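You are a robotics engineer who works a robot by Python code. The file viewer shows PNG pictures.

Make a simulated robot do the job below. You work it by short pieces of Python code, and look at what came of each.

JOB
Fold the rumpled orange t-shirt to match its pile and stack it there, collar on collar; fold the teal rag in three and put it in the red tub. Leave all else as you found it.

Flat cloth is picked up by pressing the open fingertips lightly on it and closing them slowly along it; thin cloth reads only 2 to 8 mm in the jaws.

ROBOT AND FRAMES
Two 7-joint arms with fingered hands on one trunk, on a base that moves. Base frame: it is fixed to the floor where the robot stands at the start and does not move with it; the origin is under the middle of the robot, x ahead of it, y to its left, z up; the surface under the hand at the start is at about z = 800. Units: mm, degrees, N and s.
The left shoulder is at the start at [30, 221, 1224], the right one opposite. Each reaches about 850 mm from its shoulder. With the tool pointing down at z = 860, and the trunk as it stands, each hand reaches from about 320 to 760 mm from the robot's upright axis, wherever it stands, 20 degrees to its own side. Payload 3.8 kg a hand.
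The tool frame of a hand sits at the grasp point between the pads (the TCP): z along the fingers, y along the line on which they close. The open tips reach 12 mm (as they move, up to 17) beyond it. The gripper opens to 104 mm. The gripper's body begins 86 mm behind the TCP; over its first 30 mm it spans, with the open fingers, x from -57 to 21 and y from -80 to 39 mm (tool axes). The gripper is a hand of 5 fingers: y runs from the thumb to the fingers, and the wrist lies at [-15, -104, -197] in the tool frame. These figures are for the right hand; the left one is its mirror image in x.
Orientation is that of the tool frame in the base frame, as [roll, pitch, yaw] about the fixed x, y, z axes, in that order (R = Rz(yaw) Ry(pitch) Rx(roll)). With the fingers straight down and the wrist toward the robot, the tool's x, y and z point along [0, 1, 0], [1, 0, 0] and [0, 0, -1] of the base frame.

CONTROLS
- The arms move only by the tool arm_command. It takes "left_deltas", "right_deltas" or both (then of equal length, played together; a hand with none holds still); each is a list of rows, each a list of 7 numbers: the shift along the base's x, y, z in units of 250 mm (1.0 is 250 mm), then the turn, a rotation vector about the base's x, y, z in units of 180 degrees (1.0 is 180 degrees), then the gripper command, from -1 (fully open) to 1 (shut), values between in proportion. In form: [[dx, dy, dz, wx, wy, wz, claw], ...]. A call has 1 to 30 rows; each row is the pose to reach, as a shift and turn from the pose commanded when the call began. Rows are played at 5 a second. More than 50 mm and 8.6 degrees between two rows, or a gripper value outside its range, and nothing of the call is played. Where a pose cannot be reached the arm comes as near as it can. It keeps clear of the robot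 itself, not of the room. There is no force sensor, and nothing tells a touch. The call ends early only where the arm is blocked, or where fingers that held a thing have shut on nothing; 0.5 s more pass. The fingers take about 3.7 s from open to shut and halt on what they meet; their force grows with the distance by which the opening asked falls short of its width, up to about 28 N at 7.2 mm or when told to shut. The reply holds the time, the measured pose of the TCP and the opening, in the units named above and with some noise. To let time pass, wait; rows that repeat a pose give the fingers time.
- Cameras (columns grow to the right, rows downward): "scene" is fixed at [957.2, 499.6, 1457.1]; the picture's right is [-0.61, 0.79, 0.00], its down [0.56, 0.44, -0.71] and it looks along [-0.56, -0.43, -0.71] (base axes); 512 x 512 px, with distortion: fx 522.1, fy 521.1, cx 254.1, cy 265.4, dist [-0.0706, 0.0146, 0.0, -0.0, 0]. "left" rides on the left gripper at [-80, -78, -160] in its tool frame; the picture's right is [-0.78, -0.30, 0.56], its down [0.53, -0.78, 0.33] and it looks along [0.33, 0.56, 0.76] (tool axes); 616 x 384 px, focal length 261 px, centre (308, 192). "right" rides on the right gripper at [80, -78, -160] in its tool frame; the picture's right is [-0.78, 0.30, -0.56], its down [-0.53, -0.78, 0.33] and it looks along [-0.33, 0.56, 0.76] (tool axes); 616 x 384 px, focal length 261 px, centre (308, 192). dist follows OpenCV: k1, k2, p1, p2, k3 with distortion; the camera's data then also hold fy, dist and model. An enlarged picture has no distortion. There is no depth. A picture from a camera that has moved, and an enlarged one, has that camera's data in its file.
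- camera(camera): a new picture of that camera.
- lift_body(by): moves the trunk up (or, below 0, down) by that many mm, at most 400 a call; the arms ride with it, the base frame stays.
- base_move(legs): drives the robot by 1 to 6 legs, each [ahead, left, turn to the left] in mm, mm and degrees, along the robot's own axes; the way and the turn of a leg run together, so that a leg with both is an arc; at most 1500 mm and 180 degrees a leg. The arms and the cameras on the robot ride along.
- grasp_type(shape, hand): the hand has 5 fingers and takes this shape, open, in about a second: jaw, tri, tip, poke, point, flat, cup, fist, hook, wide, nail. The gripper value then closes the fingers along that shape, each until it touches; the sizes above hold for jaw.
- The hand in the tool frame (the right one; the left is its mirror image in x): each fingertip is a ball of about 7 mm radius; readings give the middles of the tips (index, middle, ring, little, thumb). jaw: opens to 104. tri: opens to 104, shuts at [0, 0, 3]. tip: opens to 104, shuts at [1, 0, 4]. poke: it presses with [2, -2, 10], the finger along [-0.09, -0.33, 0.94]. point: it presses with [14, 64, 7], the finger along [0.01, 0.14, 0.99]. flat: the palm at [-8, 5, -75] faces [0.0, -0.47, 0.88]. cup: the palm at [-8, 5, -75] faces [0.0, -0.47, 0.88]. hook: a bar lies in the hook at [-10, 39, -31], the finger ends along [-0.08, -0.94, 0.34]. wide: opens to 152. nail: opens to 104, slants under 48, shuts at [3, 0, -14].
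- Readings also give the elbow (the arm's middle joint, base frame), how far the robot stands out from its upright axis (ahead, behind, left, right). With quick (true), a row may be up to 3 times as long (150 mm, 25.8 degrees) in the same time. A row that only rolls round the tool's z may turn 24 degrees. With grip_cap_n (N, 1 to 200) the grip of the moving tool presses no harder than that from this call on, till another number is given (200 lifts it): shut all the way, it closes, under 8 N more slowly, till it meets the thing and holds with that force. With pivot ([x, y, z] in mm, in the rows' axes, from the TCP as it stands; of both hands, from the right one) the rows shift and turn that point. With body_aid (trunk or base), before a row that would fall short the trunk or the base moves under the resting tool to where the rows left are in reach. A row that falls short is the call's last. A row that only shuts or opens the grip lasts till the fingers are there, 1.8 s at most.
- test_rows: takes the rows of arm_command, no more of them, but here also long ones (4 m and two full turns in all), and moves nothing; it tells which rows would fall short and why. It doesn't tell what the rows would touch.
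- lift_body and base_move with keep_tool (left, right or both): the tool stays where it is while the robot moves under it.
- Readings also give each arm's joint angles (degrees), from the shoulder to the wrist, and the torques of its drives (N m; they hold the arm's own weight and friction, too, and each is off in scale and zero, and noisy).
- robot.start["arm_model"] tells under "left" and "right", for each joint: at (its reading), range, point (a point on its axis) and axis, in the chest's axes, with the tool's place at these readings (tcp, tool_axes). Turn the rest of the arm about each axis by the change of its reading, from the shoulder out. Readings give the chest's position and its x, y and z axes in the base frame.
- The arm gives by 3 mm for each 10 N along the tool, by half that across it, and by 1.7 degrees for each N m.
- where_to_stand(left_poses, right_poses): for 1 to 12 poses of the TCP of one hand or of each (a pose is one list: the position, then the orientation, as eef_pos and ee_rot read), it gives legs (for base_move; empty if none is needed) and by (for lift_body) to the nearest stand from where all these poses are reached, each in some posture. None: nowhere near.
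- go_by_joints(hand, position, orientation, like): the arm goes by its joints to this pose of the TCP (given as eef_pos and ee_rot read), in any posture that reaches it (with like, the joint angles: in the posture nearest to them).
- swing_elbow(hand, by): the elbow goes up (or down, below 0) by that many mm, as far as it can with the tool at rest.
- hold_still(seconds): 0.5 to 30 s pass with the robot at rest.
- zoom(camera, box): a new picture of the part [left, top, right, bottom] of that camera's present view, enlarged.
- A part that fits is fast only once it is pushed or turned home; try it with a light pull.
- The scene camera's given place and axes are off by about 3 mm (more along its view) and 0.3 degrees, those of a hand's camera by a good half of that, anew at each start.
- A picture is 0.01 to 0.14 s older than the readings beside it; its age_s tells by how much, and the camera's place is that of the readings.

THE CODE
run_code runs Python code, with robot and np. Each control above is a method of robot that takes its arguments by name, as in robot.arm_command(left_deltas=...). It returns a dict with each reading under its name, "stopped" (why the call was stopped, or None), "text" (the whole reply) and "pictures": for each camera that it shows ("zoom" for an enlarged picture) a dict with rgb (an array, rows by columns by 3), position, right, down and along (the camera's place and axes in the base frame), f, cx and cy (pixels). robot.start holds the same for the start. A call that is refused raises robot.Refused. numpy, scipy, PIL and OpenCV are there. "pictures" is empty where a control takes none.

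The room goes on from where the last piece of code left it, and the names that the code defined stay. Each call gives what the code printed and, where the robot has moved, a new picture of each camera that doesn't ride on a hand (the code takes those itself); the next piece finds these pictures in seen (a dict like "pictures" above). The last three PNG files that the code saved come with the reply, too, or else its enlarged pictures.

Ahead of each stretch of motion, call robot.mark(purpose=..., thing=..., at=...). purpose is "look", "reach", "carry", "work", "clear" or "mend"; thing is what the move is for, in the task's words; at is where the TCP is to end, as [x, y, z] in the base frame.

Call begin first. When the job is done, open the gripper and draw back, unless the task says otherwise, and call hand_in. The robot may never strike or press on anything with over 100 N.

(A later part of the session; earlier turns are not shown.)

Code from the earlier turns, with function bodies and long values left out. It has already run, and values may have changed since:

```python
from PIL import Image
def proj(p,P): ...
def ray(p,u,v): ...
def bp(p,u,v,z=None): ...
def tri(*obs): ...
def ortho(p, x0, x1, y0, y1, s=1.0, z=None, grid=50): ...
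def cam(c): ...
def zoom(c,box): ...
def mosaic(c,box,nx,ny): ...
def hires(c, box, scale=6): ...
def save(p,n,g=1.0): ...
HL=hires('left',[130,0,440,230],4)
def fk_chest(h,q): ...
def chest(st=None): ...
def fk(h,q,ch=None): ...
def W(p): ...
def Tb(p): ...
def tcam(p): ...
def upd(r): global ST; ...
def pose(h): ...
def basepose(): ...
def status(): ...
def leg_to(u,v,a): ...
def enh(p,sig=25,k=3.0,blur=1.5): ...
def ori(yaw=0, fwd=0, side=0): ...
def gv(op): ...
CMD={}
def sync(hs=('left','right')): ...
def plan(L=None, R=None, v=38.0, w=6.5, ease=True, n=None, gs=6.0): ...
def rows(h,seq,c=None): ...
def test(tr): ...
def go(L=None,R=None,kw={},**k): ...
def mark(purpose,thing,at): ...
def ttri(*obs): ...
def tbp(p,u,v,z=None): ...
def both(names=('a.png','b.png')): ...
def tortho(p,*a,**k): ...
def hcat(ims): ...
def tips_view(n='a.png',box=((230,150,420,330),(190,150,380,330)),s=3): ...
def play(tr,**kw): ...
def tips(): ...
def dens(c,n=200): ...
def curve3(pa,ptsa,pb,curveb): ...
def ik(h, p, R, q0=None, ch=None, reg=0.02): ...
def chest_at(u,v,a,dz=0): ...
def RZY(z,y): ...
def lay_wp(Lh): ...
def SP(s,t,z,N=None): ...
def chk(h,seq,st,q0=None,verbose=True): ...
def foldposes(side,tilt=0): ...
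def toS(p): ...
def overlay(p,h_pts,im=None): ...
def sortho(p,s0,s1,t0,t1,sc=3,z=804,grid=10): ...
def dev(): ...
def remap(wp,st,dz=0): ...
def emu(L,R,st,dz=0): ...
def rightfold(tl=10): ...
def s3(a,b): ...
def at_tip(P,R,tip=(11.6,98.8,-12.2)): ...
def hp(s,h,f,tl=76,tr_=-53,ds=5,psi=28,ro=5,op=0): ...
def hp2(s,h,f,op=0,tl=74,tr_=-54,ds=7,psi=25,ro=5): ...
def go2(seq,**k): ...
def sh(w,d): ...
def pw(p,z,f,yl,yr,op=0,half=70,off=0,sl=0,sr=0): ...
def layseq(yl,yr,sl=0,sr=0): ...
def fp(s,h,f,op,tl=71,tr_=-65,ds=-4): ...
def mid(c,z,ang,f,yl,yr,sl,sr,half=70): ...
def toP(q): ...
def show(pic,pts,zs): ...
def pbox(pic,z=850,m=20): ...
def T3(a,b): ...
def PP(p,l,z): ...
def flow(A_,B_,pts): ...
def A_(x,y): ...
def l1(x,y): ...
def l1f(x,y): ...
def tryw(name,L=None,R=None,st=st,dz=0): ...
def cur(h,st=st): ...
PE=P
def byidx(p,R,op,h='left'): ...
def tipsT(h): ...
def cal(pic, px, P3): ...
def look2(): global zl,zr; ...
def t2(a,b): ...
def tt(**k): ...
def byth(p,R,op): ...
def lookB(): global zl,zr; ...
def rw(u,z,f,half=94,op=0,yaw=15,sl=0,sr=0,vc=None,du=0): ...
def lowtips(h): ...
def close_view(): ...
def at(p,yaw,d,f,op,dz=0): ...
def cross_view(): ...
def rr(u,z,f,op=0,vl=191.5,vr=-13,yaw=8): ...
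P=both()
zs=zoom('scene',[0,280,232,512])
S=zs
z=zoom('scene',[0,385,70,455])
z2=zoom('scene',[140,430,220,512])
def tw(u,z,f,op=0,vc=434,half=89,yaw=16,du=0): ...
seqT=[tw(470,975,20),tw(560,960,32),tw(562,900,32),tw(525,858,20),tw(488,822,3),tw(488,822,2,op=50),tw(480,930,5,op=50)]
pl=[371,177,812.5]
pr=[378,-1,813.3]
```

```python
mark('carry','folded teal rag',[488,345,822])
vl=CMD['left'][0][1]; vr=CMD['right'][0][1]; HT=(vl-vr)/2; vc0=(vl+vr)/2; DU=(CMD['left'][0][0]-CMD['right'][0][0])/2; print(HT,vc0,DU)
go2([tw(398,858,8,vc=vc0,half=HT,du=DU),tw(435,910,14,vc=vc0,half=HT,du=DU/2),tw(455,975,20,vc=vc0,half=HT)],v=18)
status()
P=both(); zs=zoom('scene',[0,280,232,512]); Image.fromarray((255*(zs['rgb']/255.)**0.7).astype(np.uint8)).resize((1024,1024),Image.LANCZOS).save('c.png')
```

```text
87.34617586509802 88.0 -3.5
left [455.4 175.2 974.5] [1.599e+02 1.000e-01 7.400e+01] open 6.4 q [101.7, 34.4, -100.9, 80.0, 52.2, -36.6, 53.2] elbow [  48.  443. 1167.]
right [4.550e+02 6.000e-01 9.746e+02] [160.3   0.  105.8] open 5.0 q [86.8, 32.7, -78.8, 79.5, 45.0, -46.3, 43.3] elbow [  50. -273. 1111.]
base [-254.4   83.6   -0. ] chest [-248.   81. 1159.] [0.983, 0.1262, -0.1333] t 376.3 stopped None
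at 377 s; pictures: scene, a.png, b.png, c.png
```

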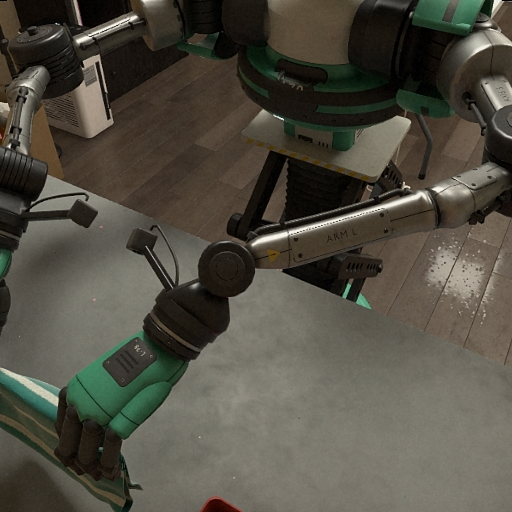

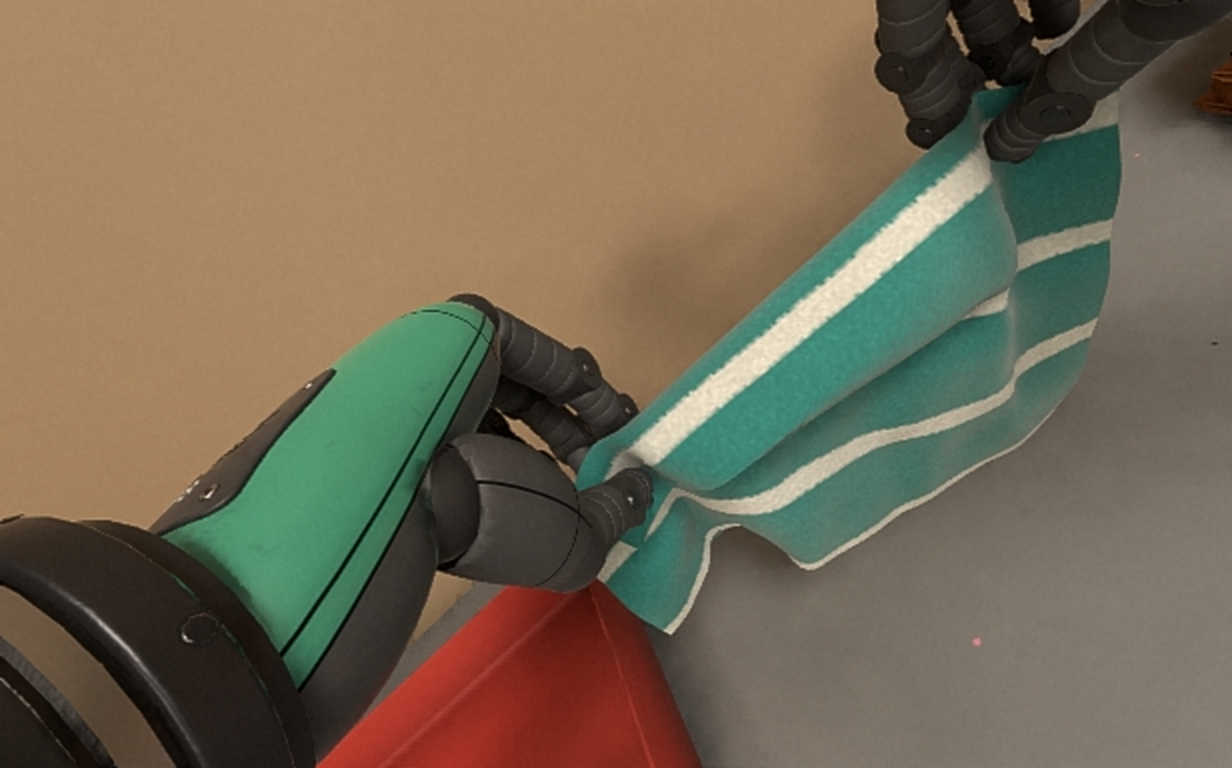

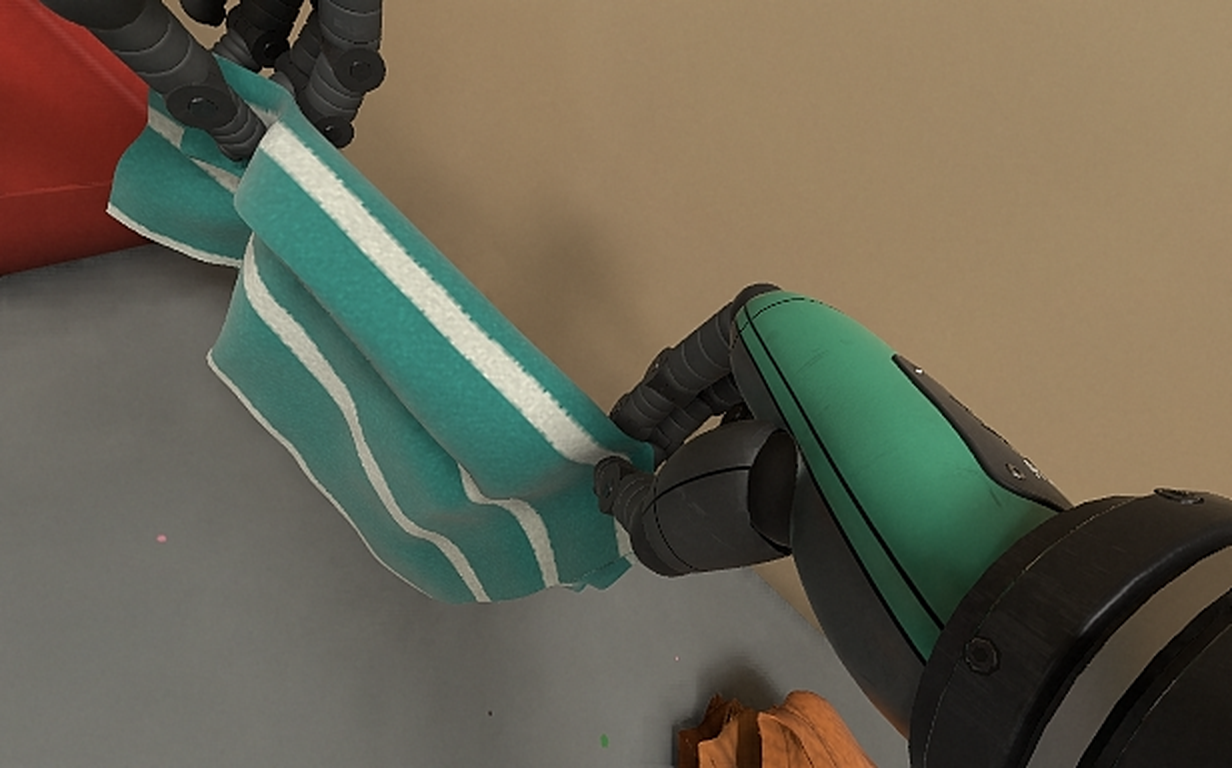

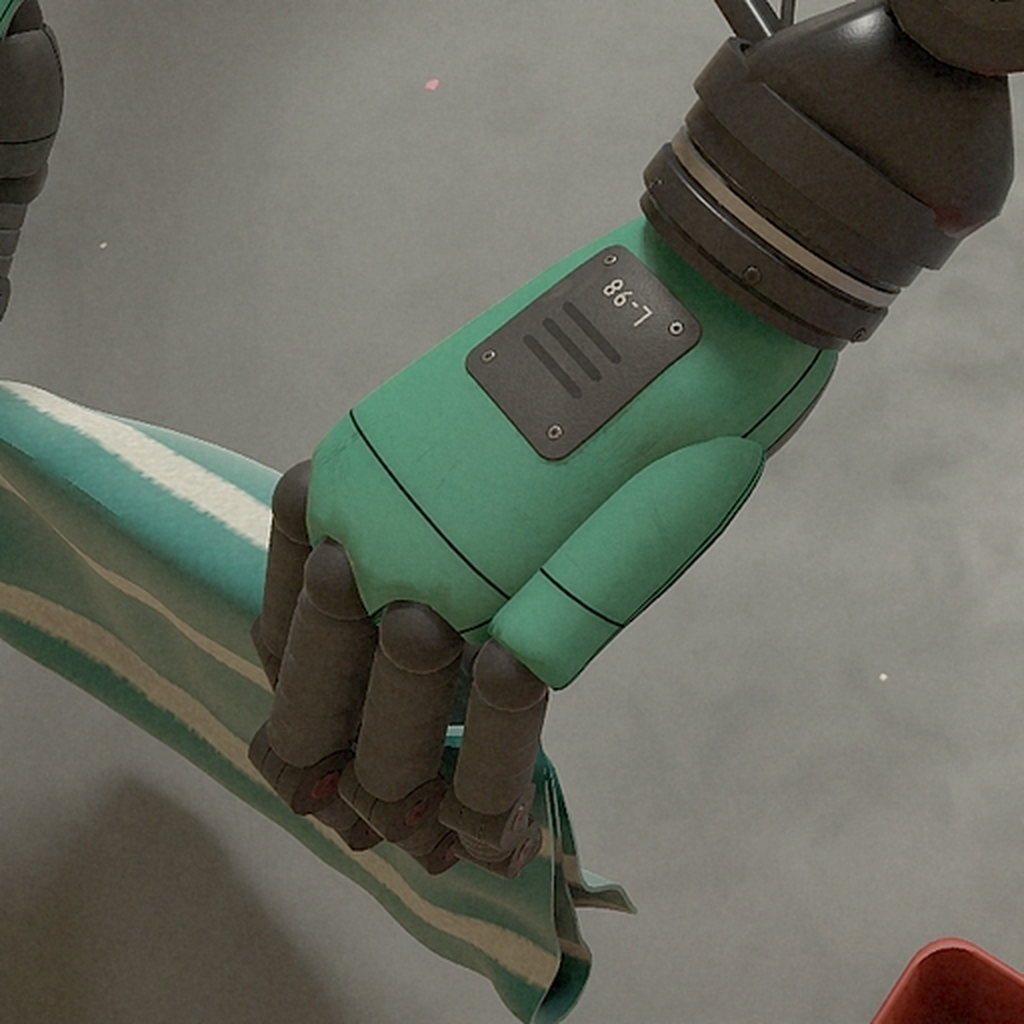

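```python
P=both(); zl,zr=P; S=zoom('scene',[0,380,160,512])
Image.fromarray((255*(S['rgb']/255.)**0.6).astype(np.uint8)).resize((1024,1024),Image.LANCZOS).save('c.png')
print('bottom corner l',t2((672,632),(107,208)),'pleat',t2((808,570),(208,357)),'valley',t2((730,526),(238,266)))
E=curve3(zl,[(x/2,y/2) for x,y in [(870,535),(950,485),(1020,447),(1060,405)]],zr,[(x/2,y/2) for x,y in [(208,357),(270,428),(330,495),(380,565),(440,600),(470,602)]])
print('nose l approx',[tbp(zs,535/2,1020/2,z_).round().tolist() for z_ in (885,895,905)], 'corner',ttri((zs,636/2,912/2),(zl,672/2,632/2)))
```

```text
bottom corner l (array([448.2, 211.1, 906. ]), array([4.4, 4.4])) pleat (array([444.1, 151.2, 881.9]), array([4.1, 4.1])) valley (array([457. , 161.5, 920.9]), array([3.9, 3.9]))
(435.0, 267.5) (array([673.8, 101.9, 462.2]), array([0.1, 0.1])) [173. 259.]
(475.0, 242.5) (array([549. ,  38.2, 660.7]), array([0., 0.])) [189. 281.]
(510.0, 223.5) (array([453.2,  39.6, 829.2]), array([3.4, 3.4])) [190. 282.]
(530.0, 202.5) (array([421.3,  40.4, 891.4]), array([1.7, 1.7])) [190. 282.]
nose l approx [[478.0, 208.0, 885.0], [479.0, 212.0, 895.0], [481.0, 216.0, 905.0]] corner (array([448.3, 215.6, 896.4]), array([1.7, 1.7]))
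at 377 s; pictures: a.png, b.png, c.png
```

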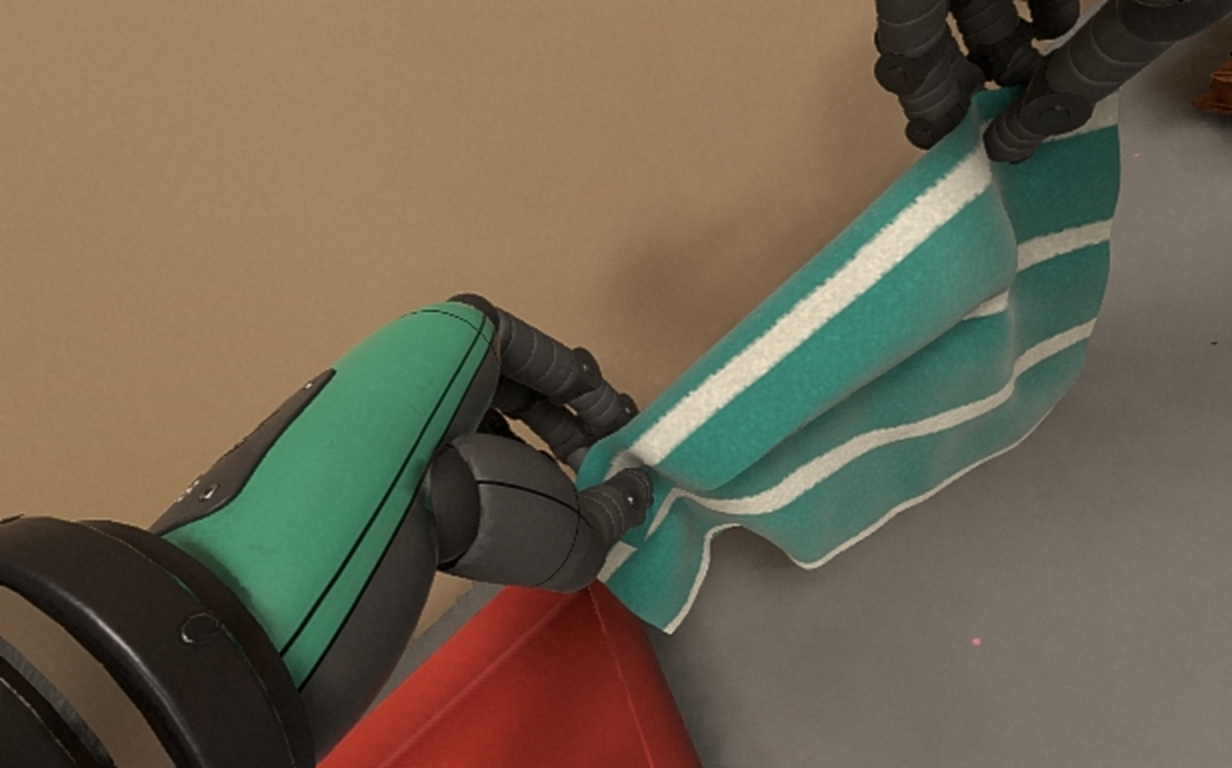

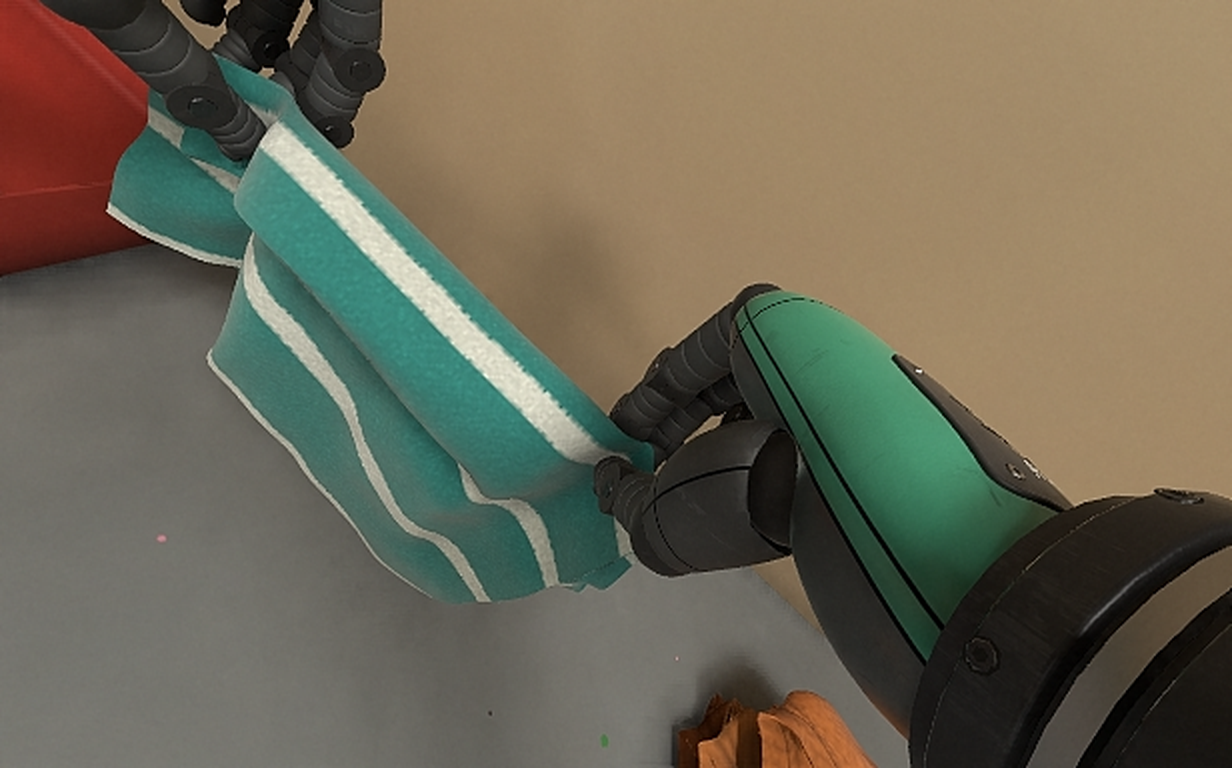

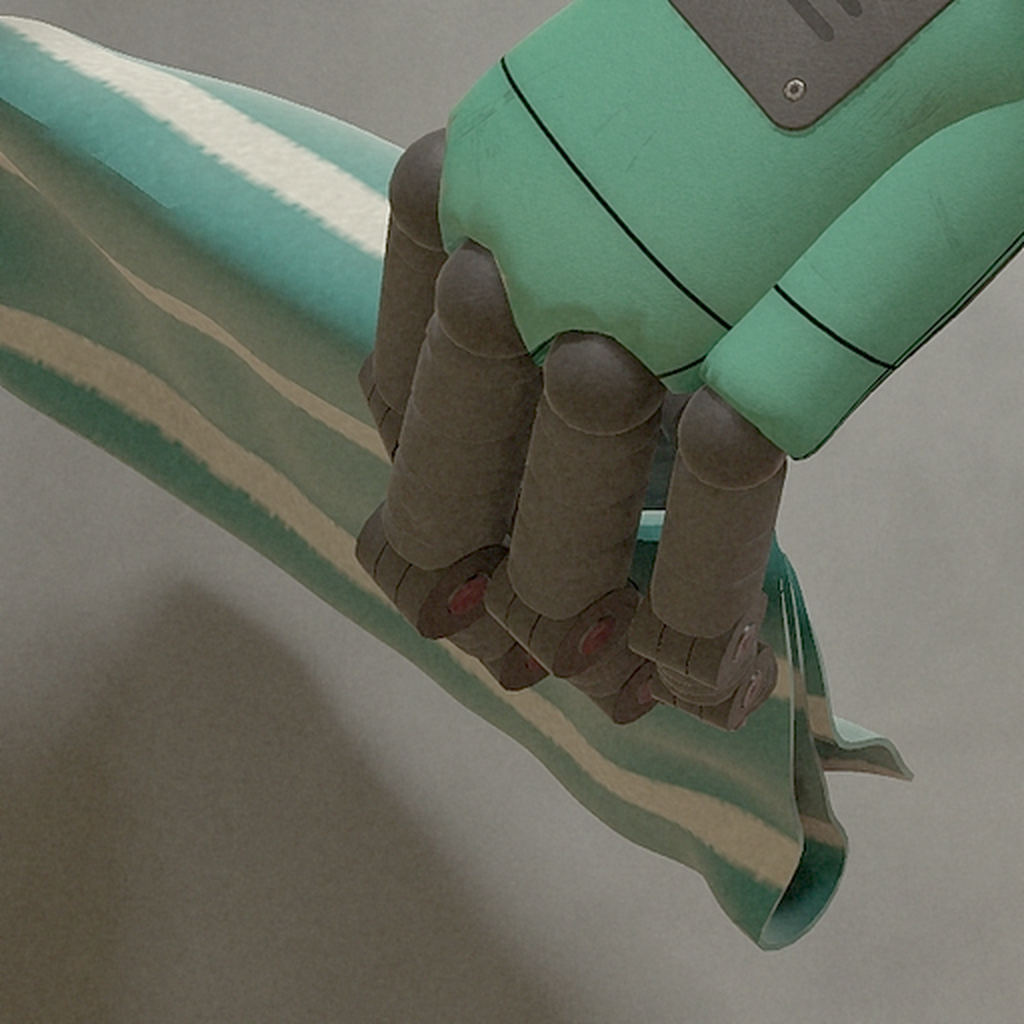

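```python
print('s6 r',t2((1111,231),(550,586)),'s7 r',t2((1093,330),(486,601)),'s7 kink',t2((1012,385),(420,535)),'s6 kink',t2((1012,272),(500,500)))
a=zoom('left',[470,20,600,250]); b=zoom('right',[190,210,340,320])
Image.fromarray((255*(np.hstack([a['rgb'],b['rgb']])/255.)**0.7).astype(np.uint8)).resize((1848,576),Image.LANCZOS).save('a.png')
seqT=[tw(455,1030,20,half=HT),tw(556,1010,30,half=HT),tw(556,950,30,half=HT),tw(532,918,26,half=HT),tw(552,888,30,half=HT),tw(522,853,20,half=HT),tw(490,824,6,half=HT),tw(490,822,4,op=50,half=HT),tw(480,930,8,op=50,half=HT)]
for st in [(-250,400,3),(-255,420,1),(-252,434,0),(-245,380,4)]:
    print(st,emu([a for a,b in seqT],[b for a,b in seqT],st)[:330])
```

```text
s6 r (array([444.7, -16.9, 917.2]), array([2.5, 2.5])) s7 r (array([453.1,  -9.2, 864.6]), array([3.6, 3.6])) s7 kink (array([447.7,  36. , 880.1]), array([2.9, 2.9])) s6 kink (array([443.5,  24.1, 937.9]), array([2.6, 2.6]))
(-250, 400, 3) every row is in reach
(-255, 420, 1) every row is in reach
(-252, 434, 0) every row is in reach
(-245, 380, 4) every row is in reach
at 377 s; pictures: scene, a.png
```

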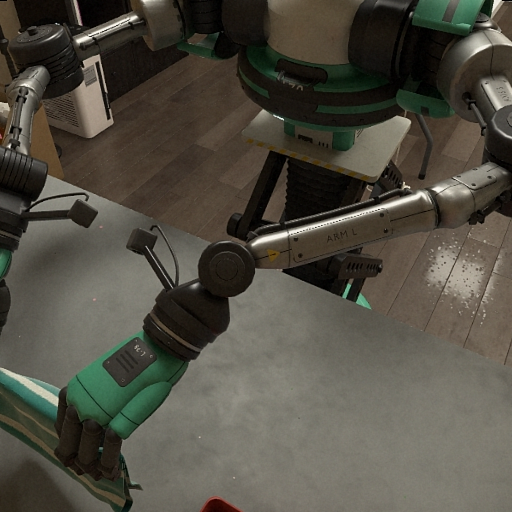

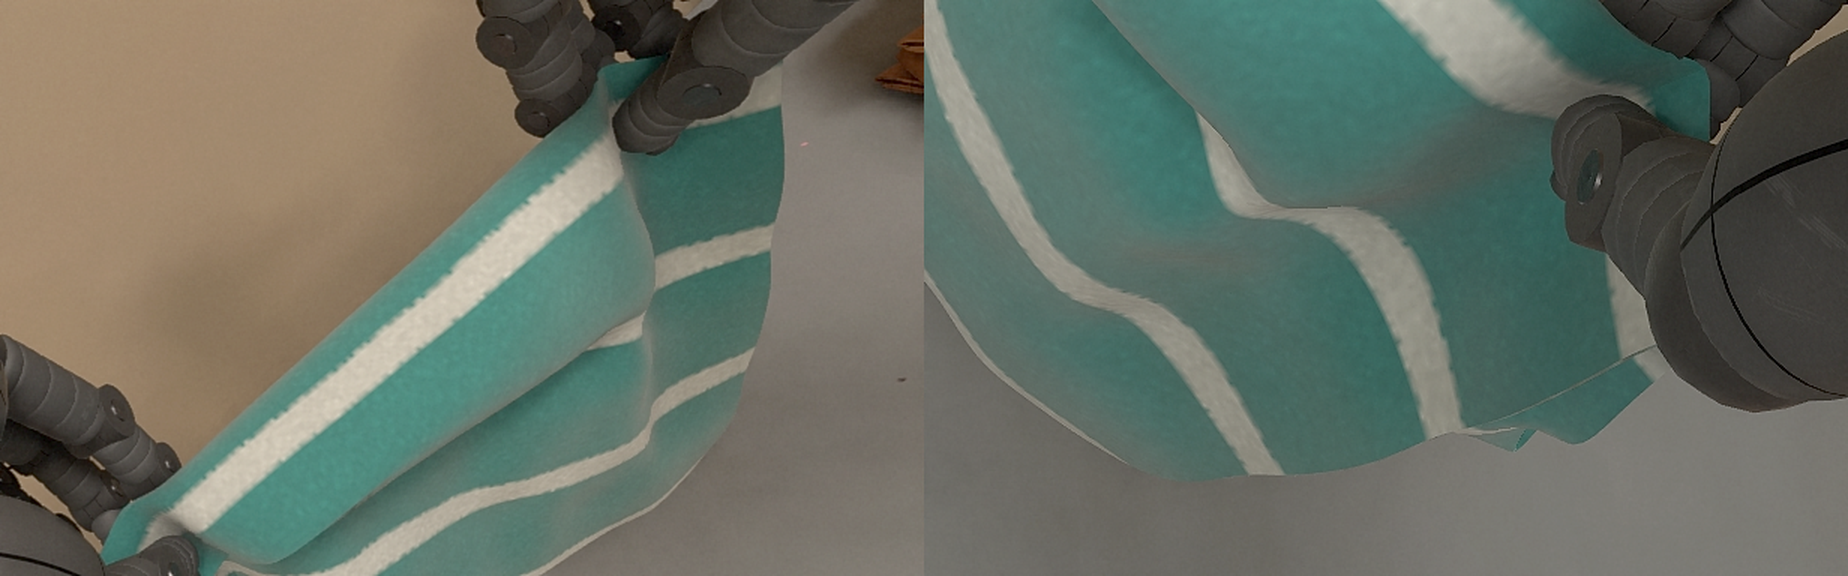

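```python
go2([tw(462,1040,22,vc=vc0,half=HT)],v=22)
upd(robot.base_move(legs=[leg_to(-254,400,2.5)])); sync(); CMD['left'][2]=0; CMD['right'][2]=0
status()
P=both()
Image.fromarray(np.hstack([np.array(tortho(p,360,660,220,660,2,z=860,grid=20)) for p in P])).save('c.png')
```

```text
left [ 457.2  524.4 1038.9] [158.1   0.   76.6] open 6.4 q [106.9, 34.2, -99.1, 79.1, 58.8, -39.1, 47.9] elbow [  29.  772. 1192.]
right [ 464.8  350.6 1039.5] [158.1   0.2 108.5] open 5.0 q [91.2, 32.2, -75.6, 79.0, 48.6, -49.7, 39.7] elbow [  70.   60. 1133.]
base [-257.7  393.     2.8] chest [-248.  398. 1160.] [0.9762, 0.1714, -0.1327] t 381.4 stopped None
at 381 s; pictures: scene, a.png, b.png, c.png
```

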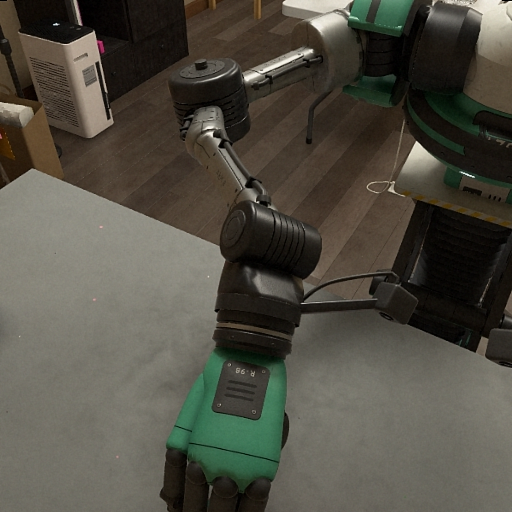

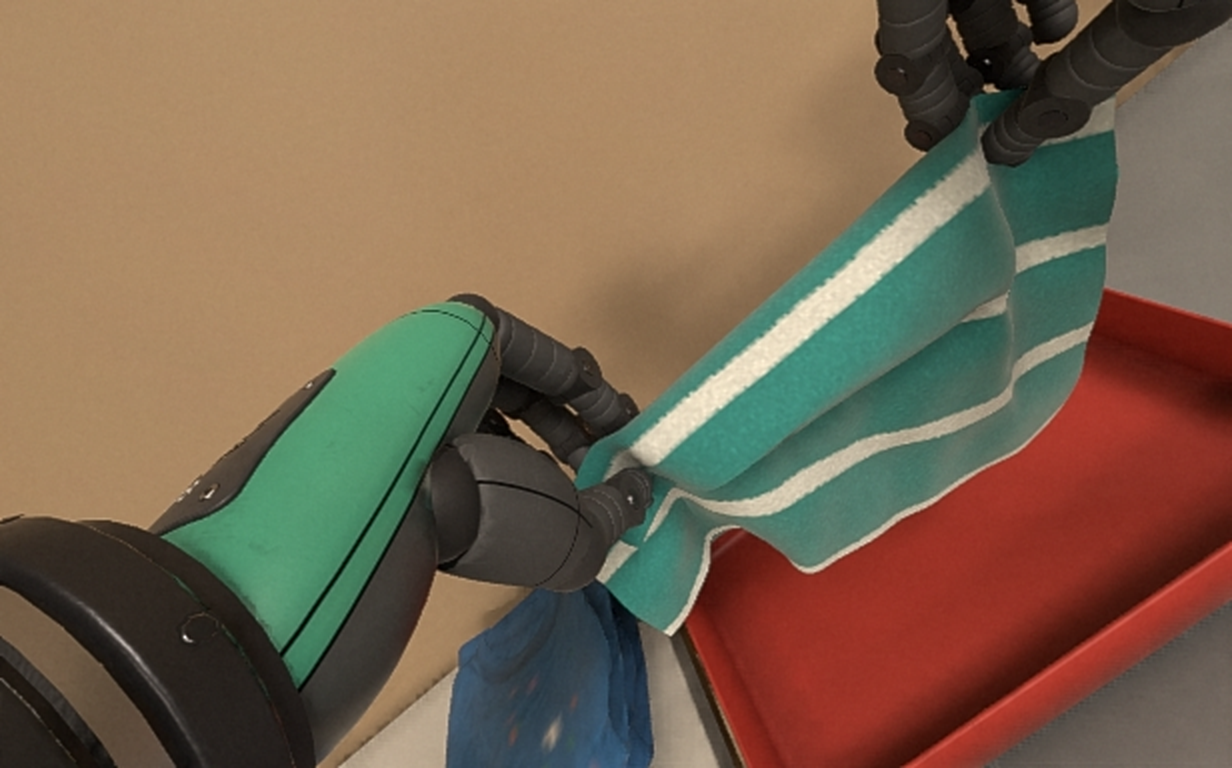

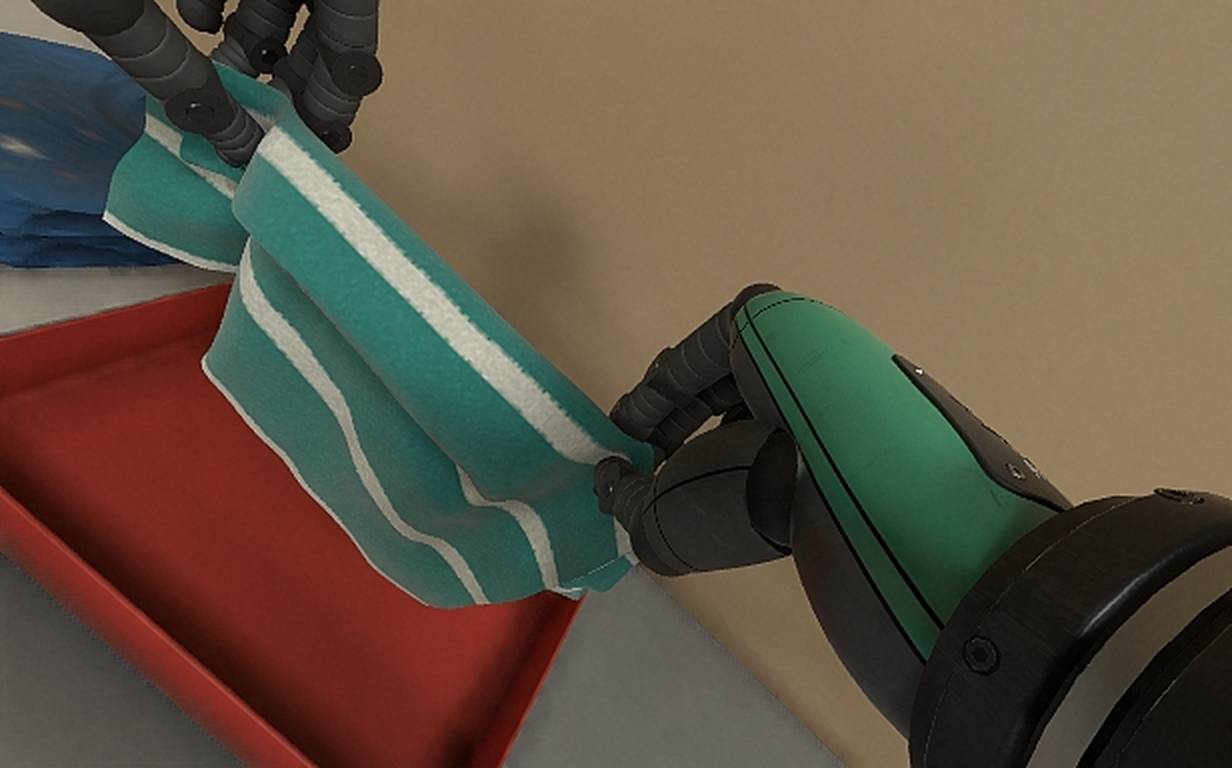

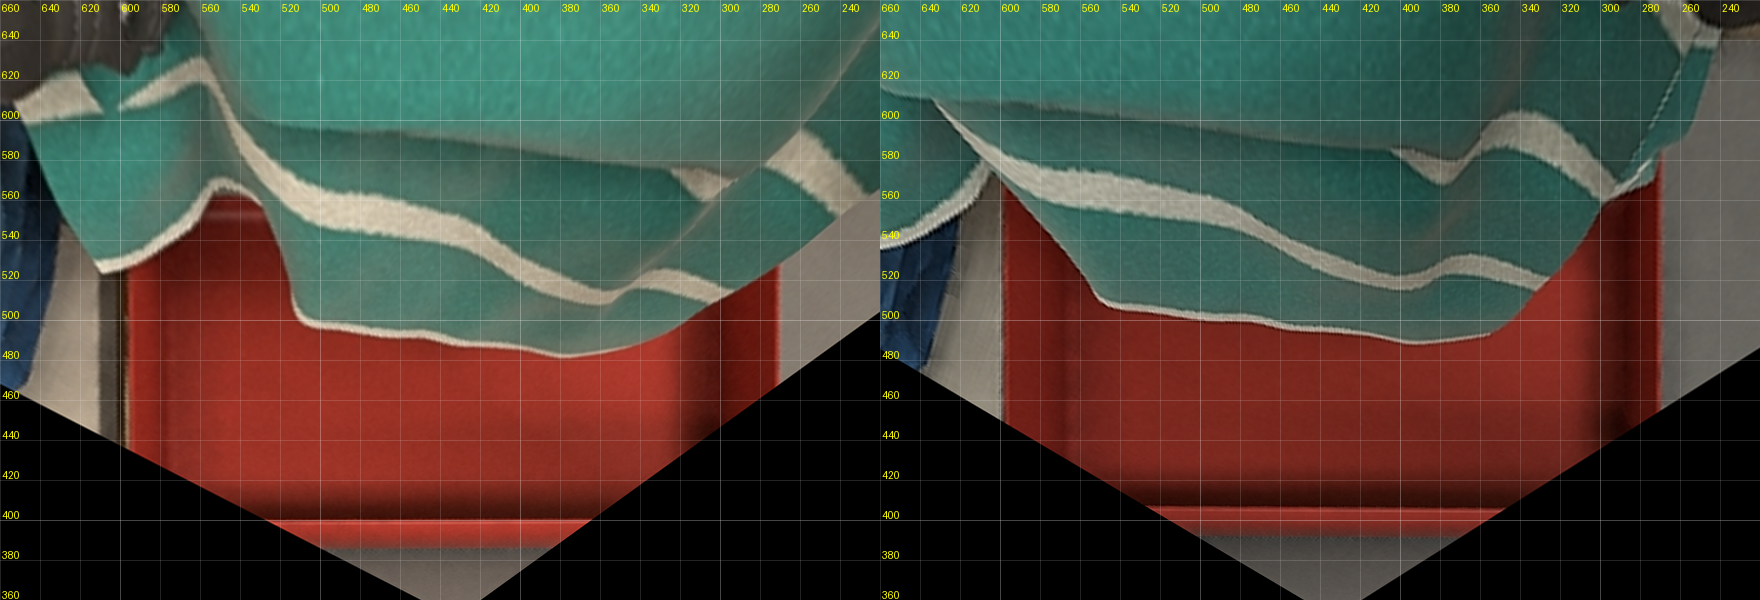

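```python
go2([tw(535,1010,26,half=HT),tw(548,962,27,half=HT),tw(526,924,24,half=HT),tw(542,892,25,half=HT)],v=17)
status()
P=both()
```

```text
left [541.4 520.5 892.4] [155.    0.   74.1] open 6.2 q [87.9, 12.9, -97.7, 36.1, 75.5, -15.4, 18.6] elbow [  66.  670. 1102.]
right [542.  345.4 892. ] [155.   -0.3 106.1] open 5.0 q [80.1, 15.9, -77.7, 44.7, 41.8, -25.2, 35.9] elbow [  81.  139. 1075.]
base [-257.7  393.     2.7] chest [-248.  397. 1160.] [0.9763, 0.1712, -0.1322] t 384.7 stopped None
at 385 s; pictures: scene, a.png, b.png
```

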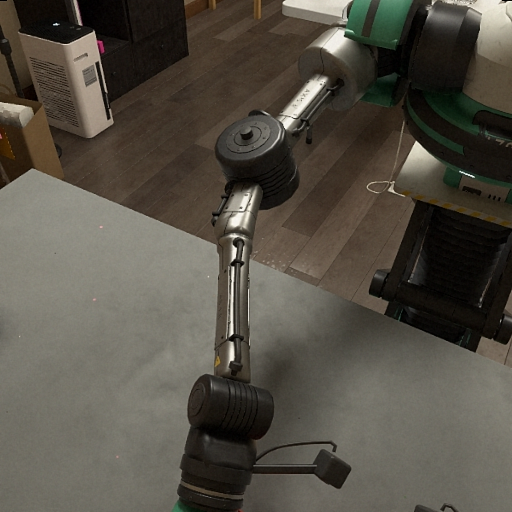

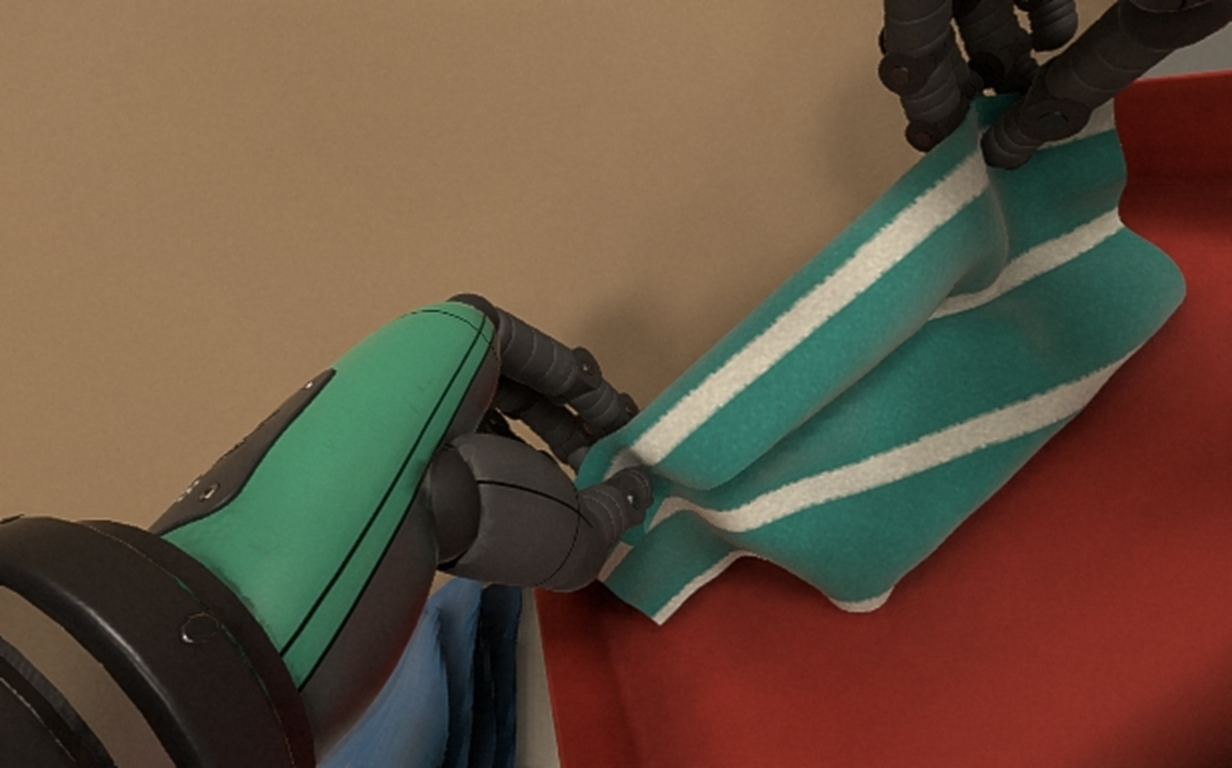

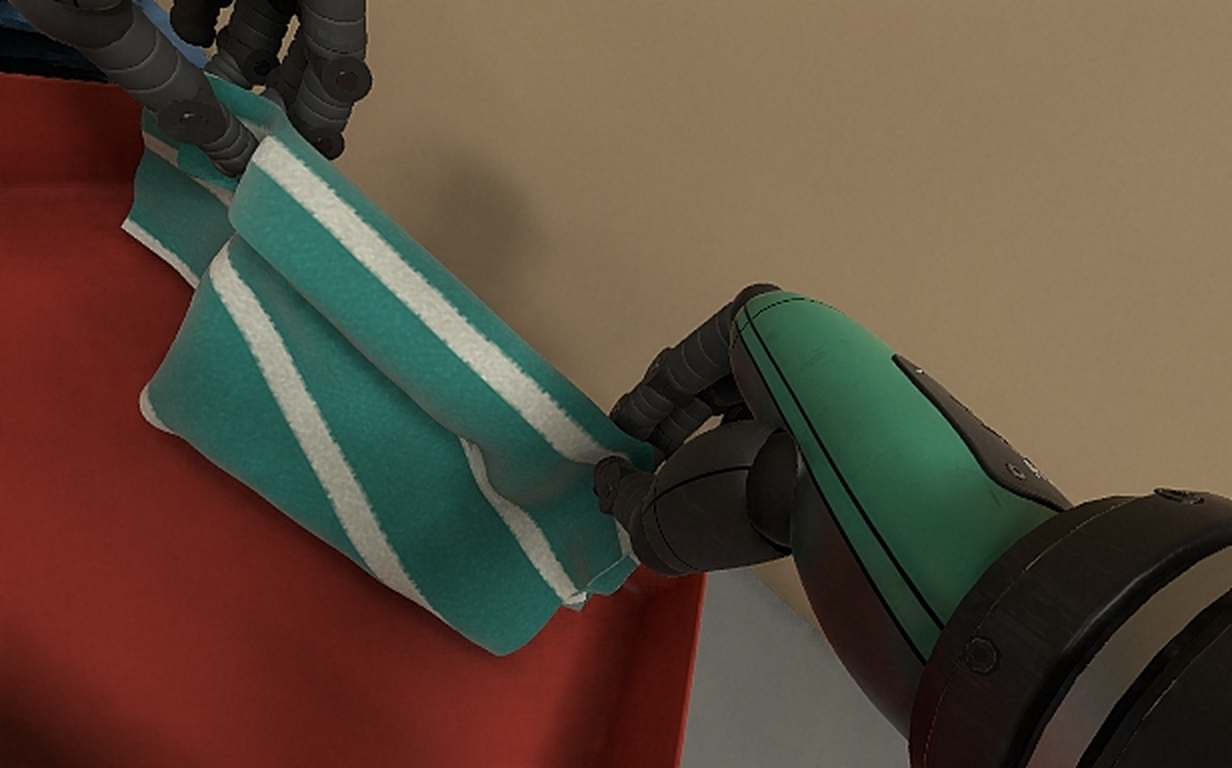

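```python
zl,zr=P
print('belly tip',t2((858,608),(146,418)),'corner l',t2((658,624),(122,225)),'belly r',t2((1183,290),(502,654)),'s7 at floor',t2((1110,385),(410,597)),'s6 r',t2((1118,220),(570,603)),'s7 top',t2((725,525),(215,265)))
a=zoom('left',[280,230,480,330]); b=zoom('right',[40,50,200,240])
Image.fromarray((255*(np.hstack([a['rgb'],b['rgb']])/255.)**0.7).astype(np.uint8)).resize((1848,576),Image.LANCZOS).save('a.png')
```

```text
belly tip (array([510.9, 489. , 795.7]), array([1.3, 1.3])) corner l (array([553.5, 563.2, 814.7]), array([3.5, 3.5])) belly r (array([514.8, 328.2, 815.1]), array([1.3, 1.3])) s7 at floor (array([508.2, 370.6, 813.1]), array([3.2, 3.2])) s6 r (array([540.4, 317.2, 833. ]), array([0.8, 0.8])) s7 top (array([536.1, 505.5, 851.1]), array([2.1, 2.1]))
at 385 s; pictures: a.png
```

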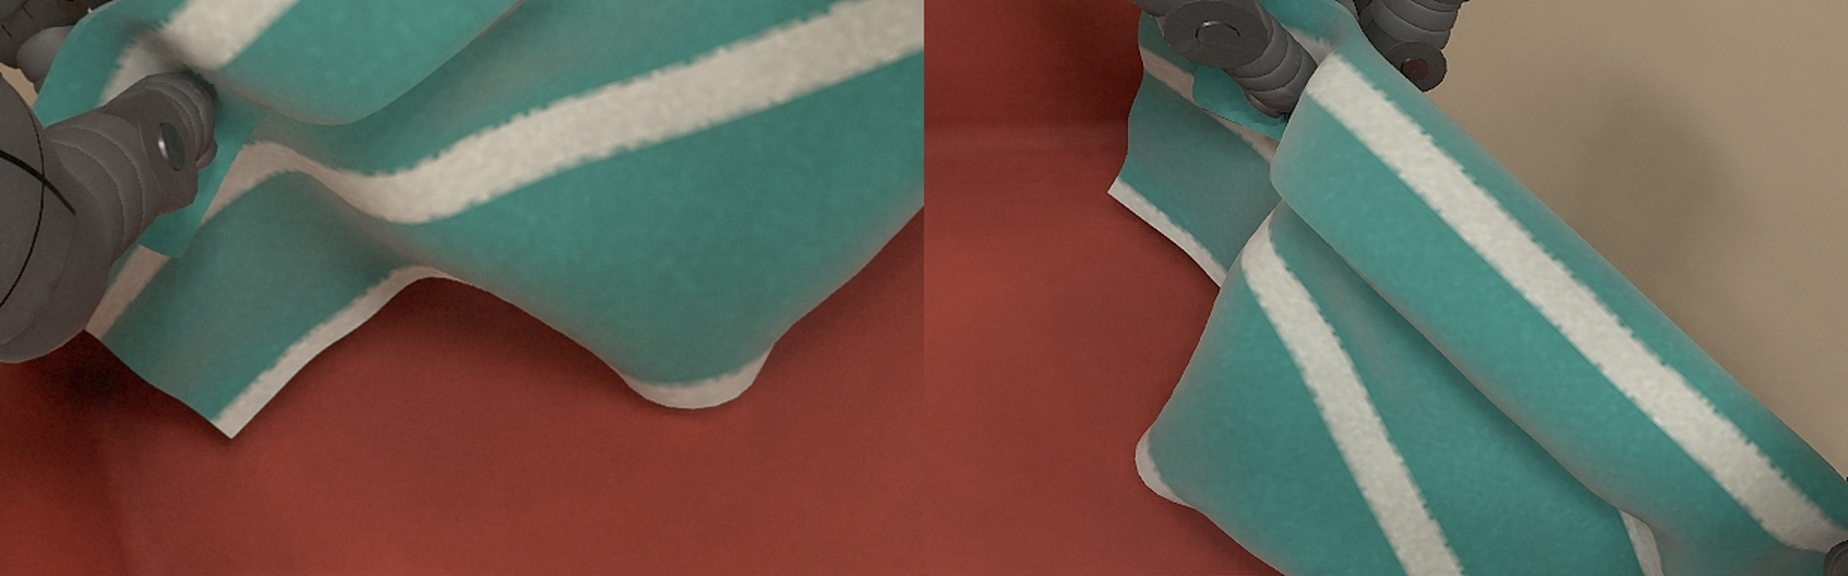

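```python
mark('mend','folded teal rag',[564,346,896])
go2([tw(548,925,27,half=HT),tw(564,948,31,half=HT),tw(568,925,32,half=HT),tw(564,896,31,half=HT)],v=14)
status()
P=both(); zl,zr=P
```

```text
left [564.1 520.4 897.1] [149.1  -0.2  74.2] open 6.2 q [82.8, 4.9, -82.1, 20.4, 93.0, -11.0, -15.4] elbow [  66.  630. 1084.]
right [563.  346.  897.6] [148.9   0.2 106.2] open 4.8 q [78.6, 12.1, -74.0, 37.2, 34.7, -17.3, 37.3] elbow [  82.  158. 1068.]
base [-257.7  393.     2.7] chest [-248.  397. 1160.] [0.9763, 0.1712, -0.1324] t 387.9 stopped None
at 388 s; pictures: scene, a.png, b.png
```

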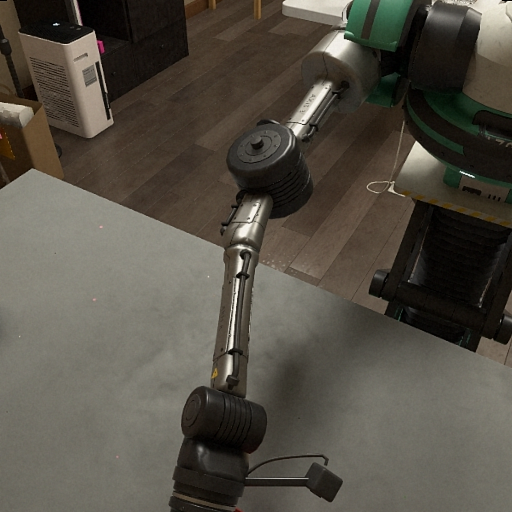

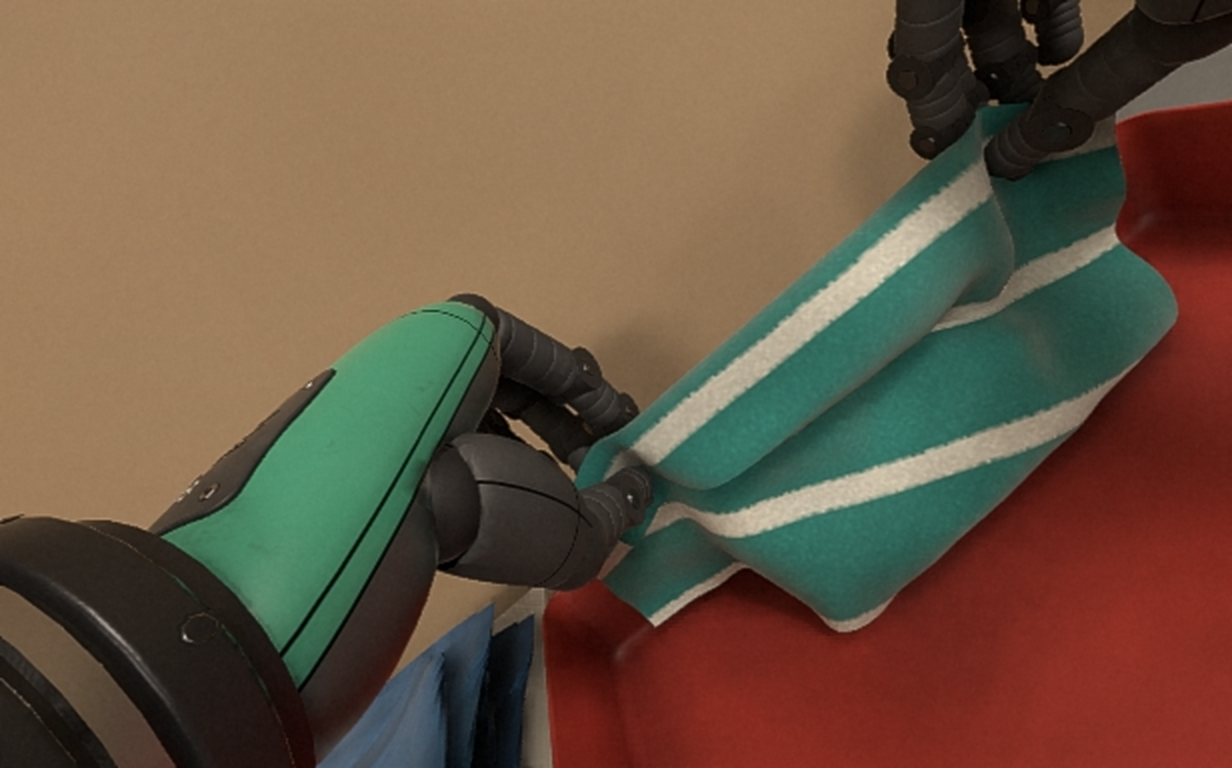

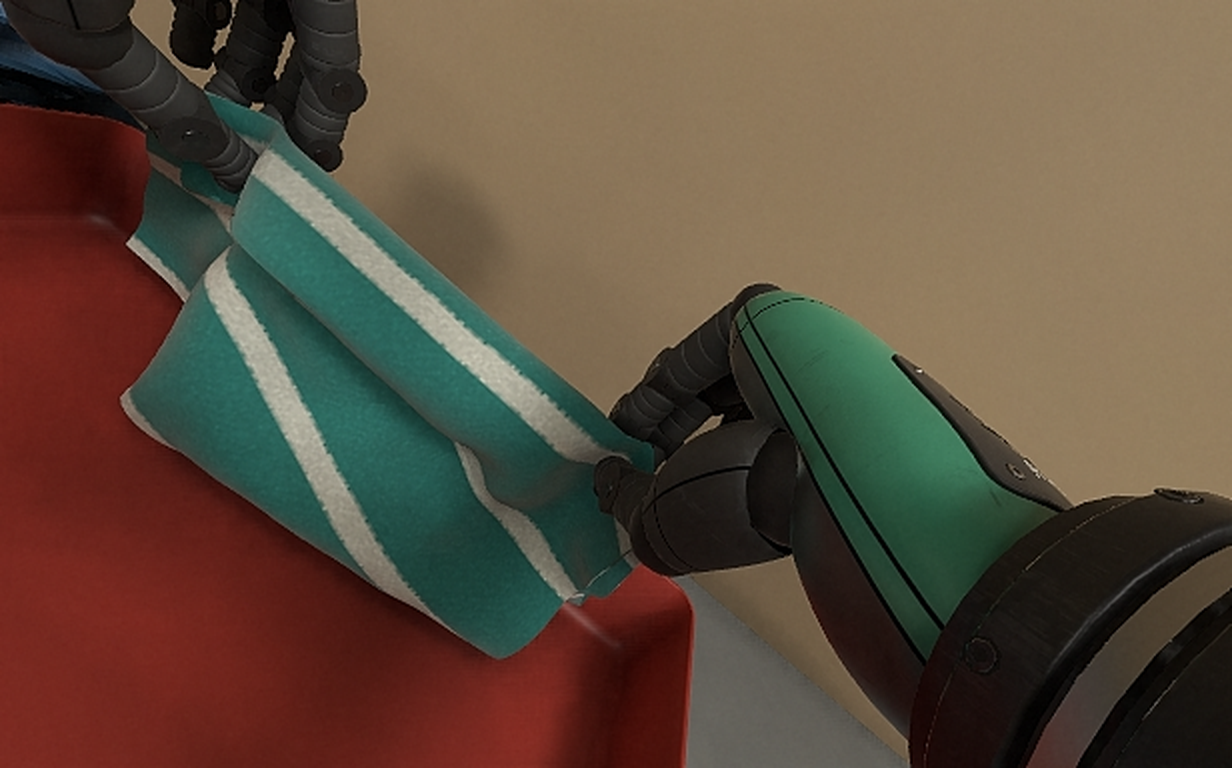

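```python
print('belly tip',t2((845,630),(125,410)),'corner l',t2((653,626),(126,243)),'belly r',t2((1177,315),(502,658)))
mark('carry','folded teal rag',[478,346,826])
go2([tw(535,876,26,half=HT),tw(503,850,17,half=HT),tw(478,828,8,half=HT)],v=13)
status()
P=both(); zl,zr=P
Image.fromarray(np.hstack([np.array(tortho(p,380,640,250,620,2.4,z=812,grid=20)) for p in P])).save('c.png')
```

```text
belly tip (array([535.7, 495.1, 805.3]), array([1.9, 1.9])) corner l (array([587. , 564.8, 817. ]), array([2.7, 2.7])) belly r (array([548.2, 327.5, 811. ]), array([1.1, 1.1]))
left [477.3 519.9 829.1] [ 1.723e+02 -1.000e-01  7.380e+01] open 4.5 q [87.0, 16.2, -98.8, 45.2, 76.2, -31.2, 20.3] elbow [  61.  687. 1098.]
right [477.4 346.  829.4] [172.1  -0.3 105.9] open 4.8 q [77.7, 17.9, -78.4, 51.6, 51.0, -41.0, 30.6] elbow [  76.  129. 1063.]
base [-257.7  393.     2.7] chest [-248.  397. 1160.] [0.9763, 0.1712, -0.1321] t 390.7 stopped None
at 392 s; pictures: scene, a.png, b.png, c.png
```

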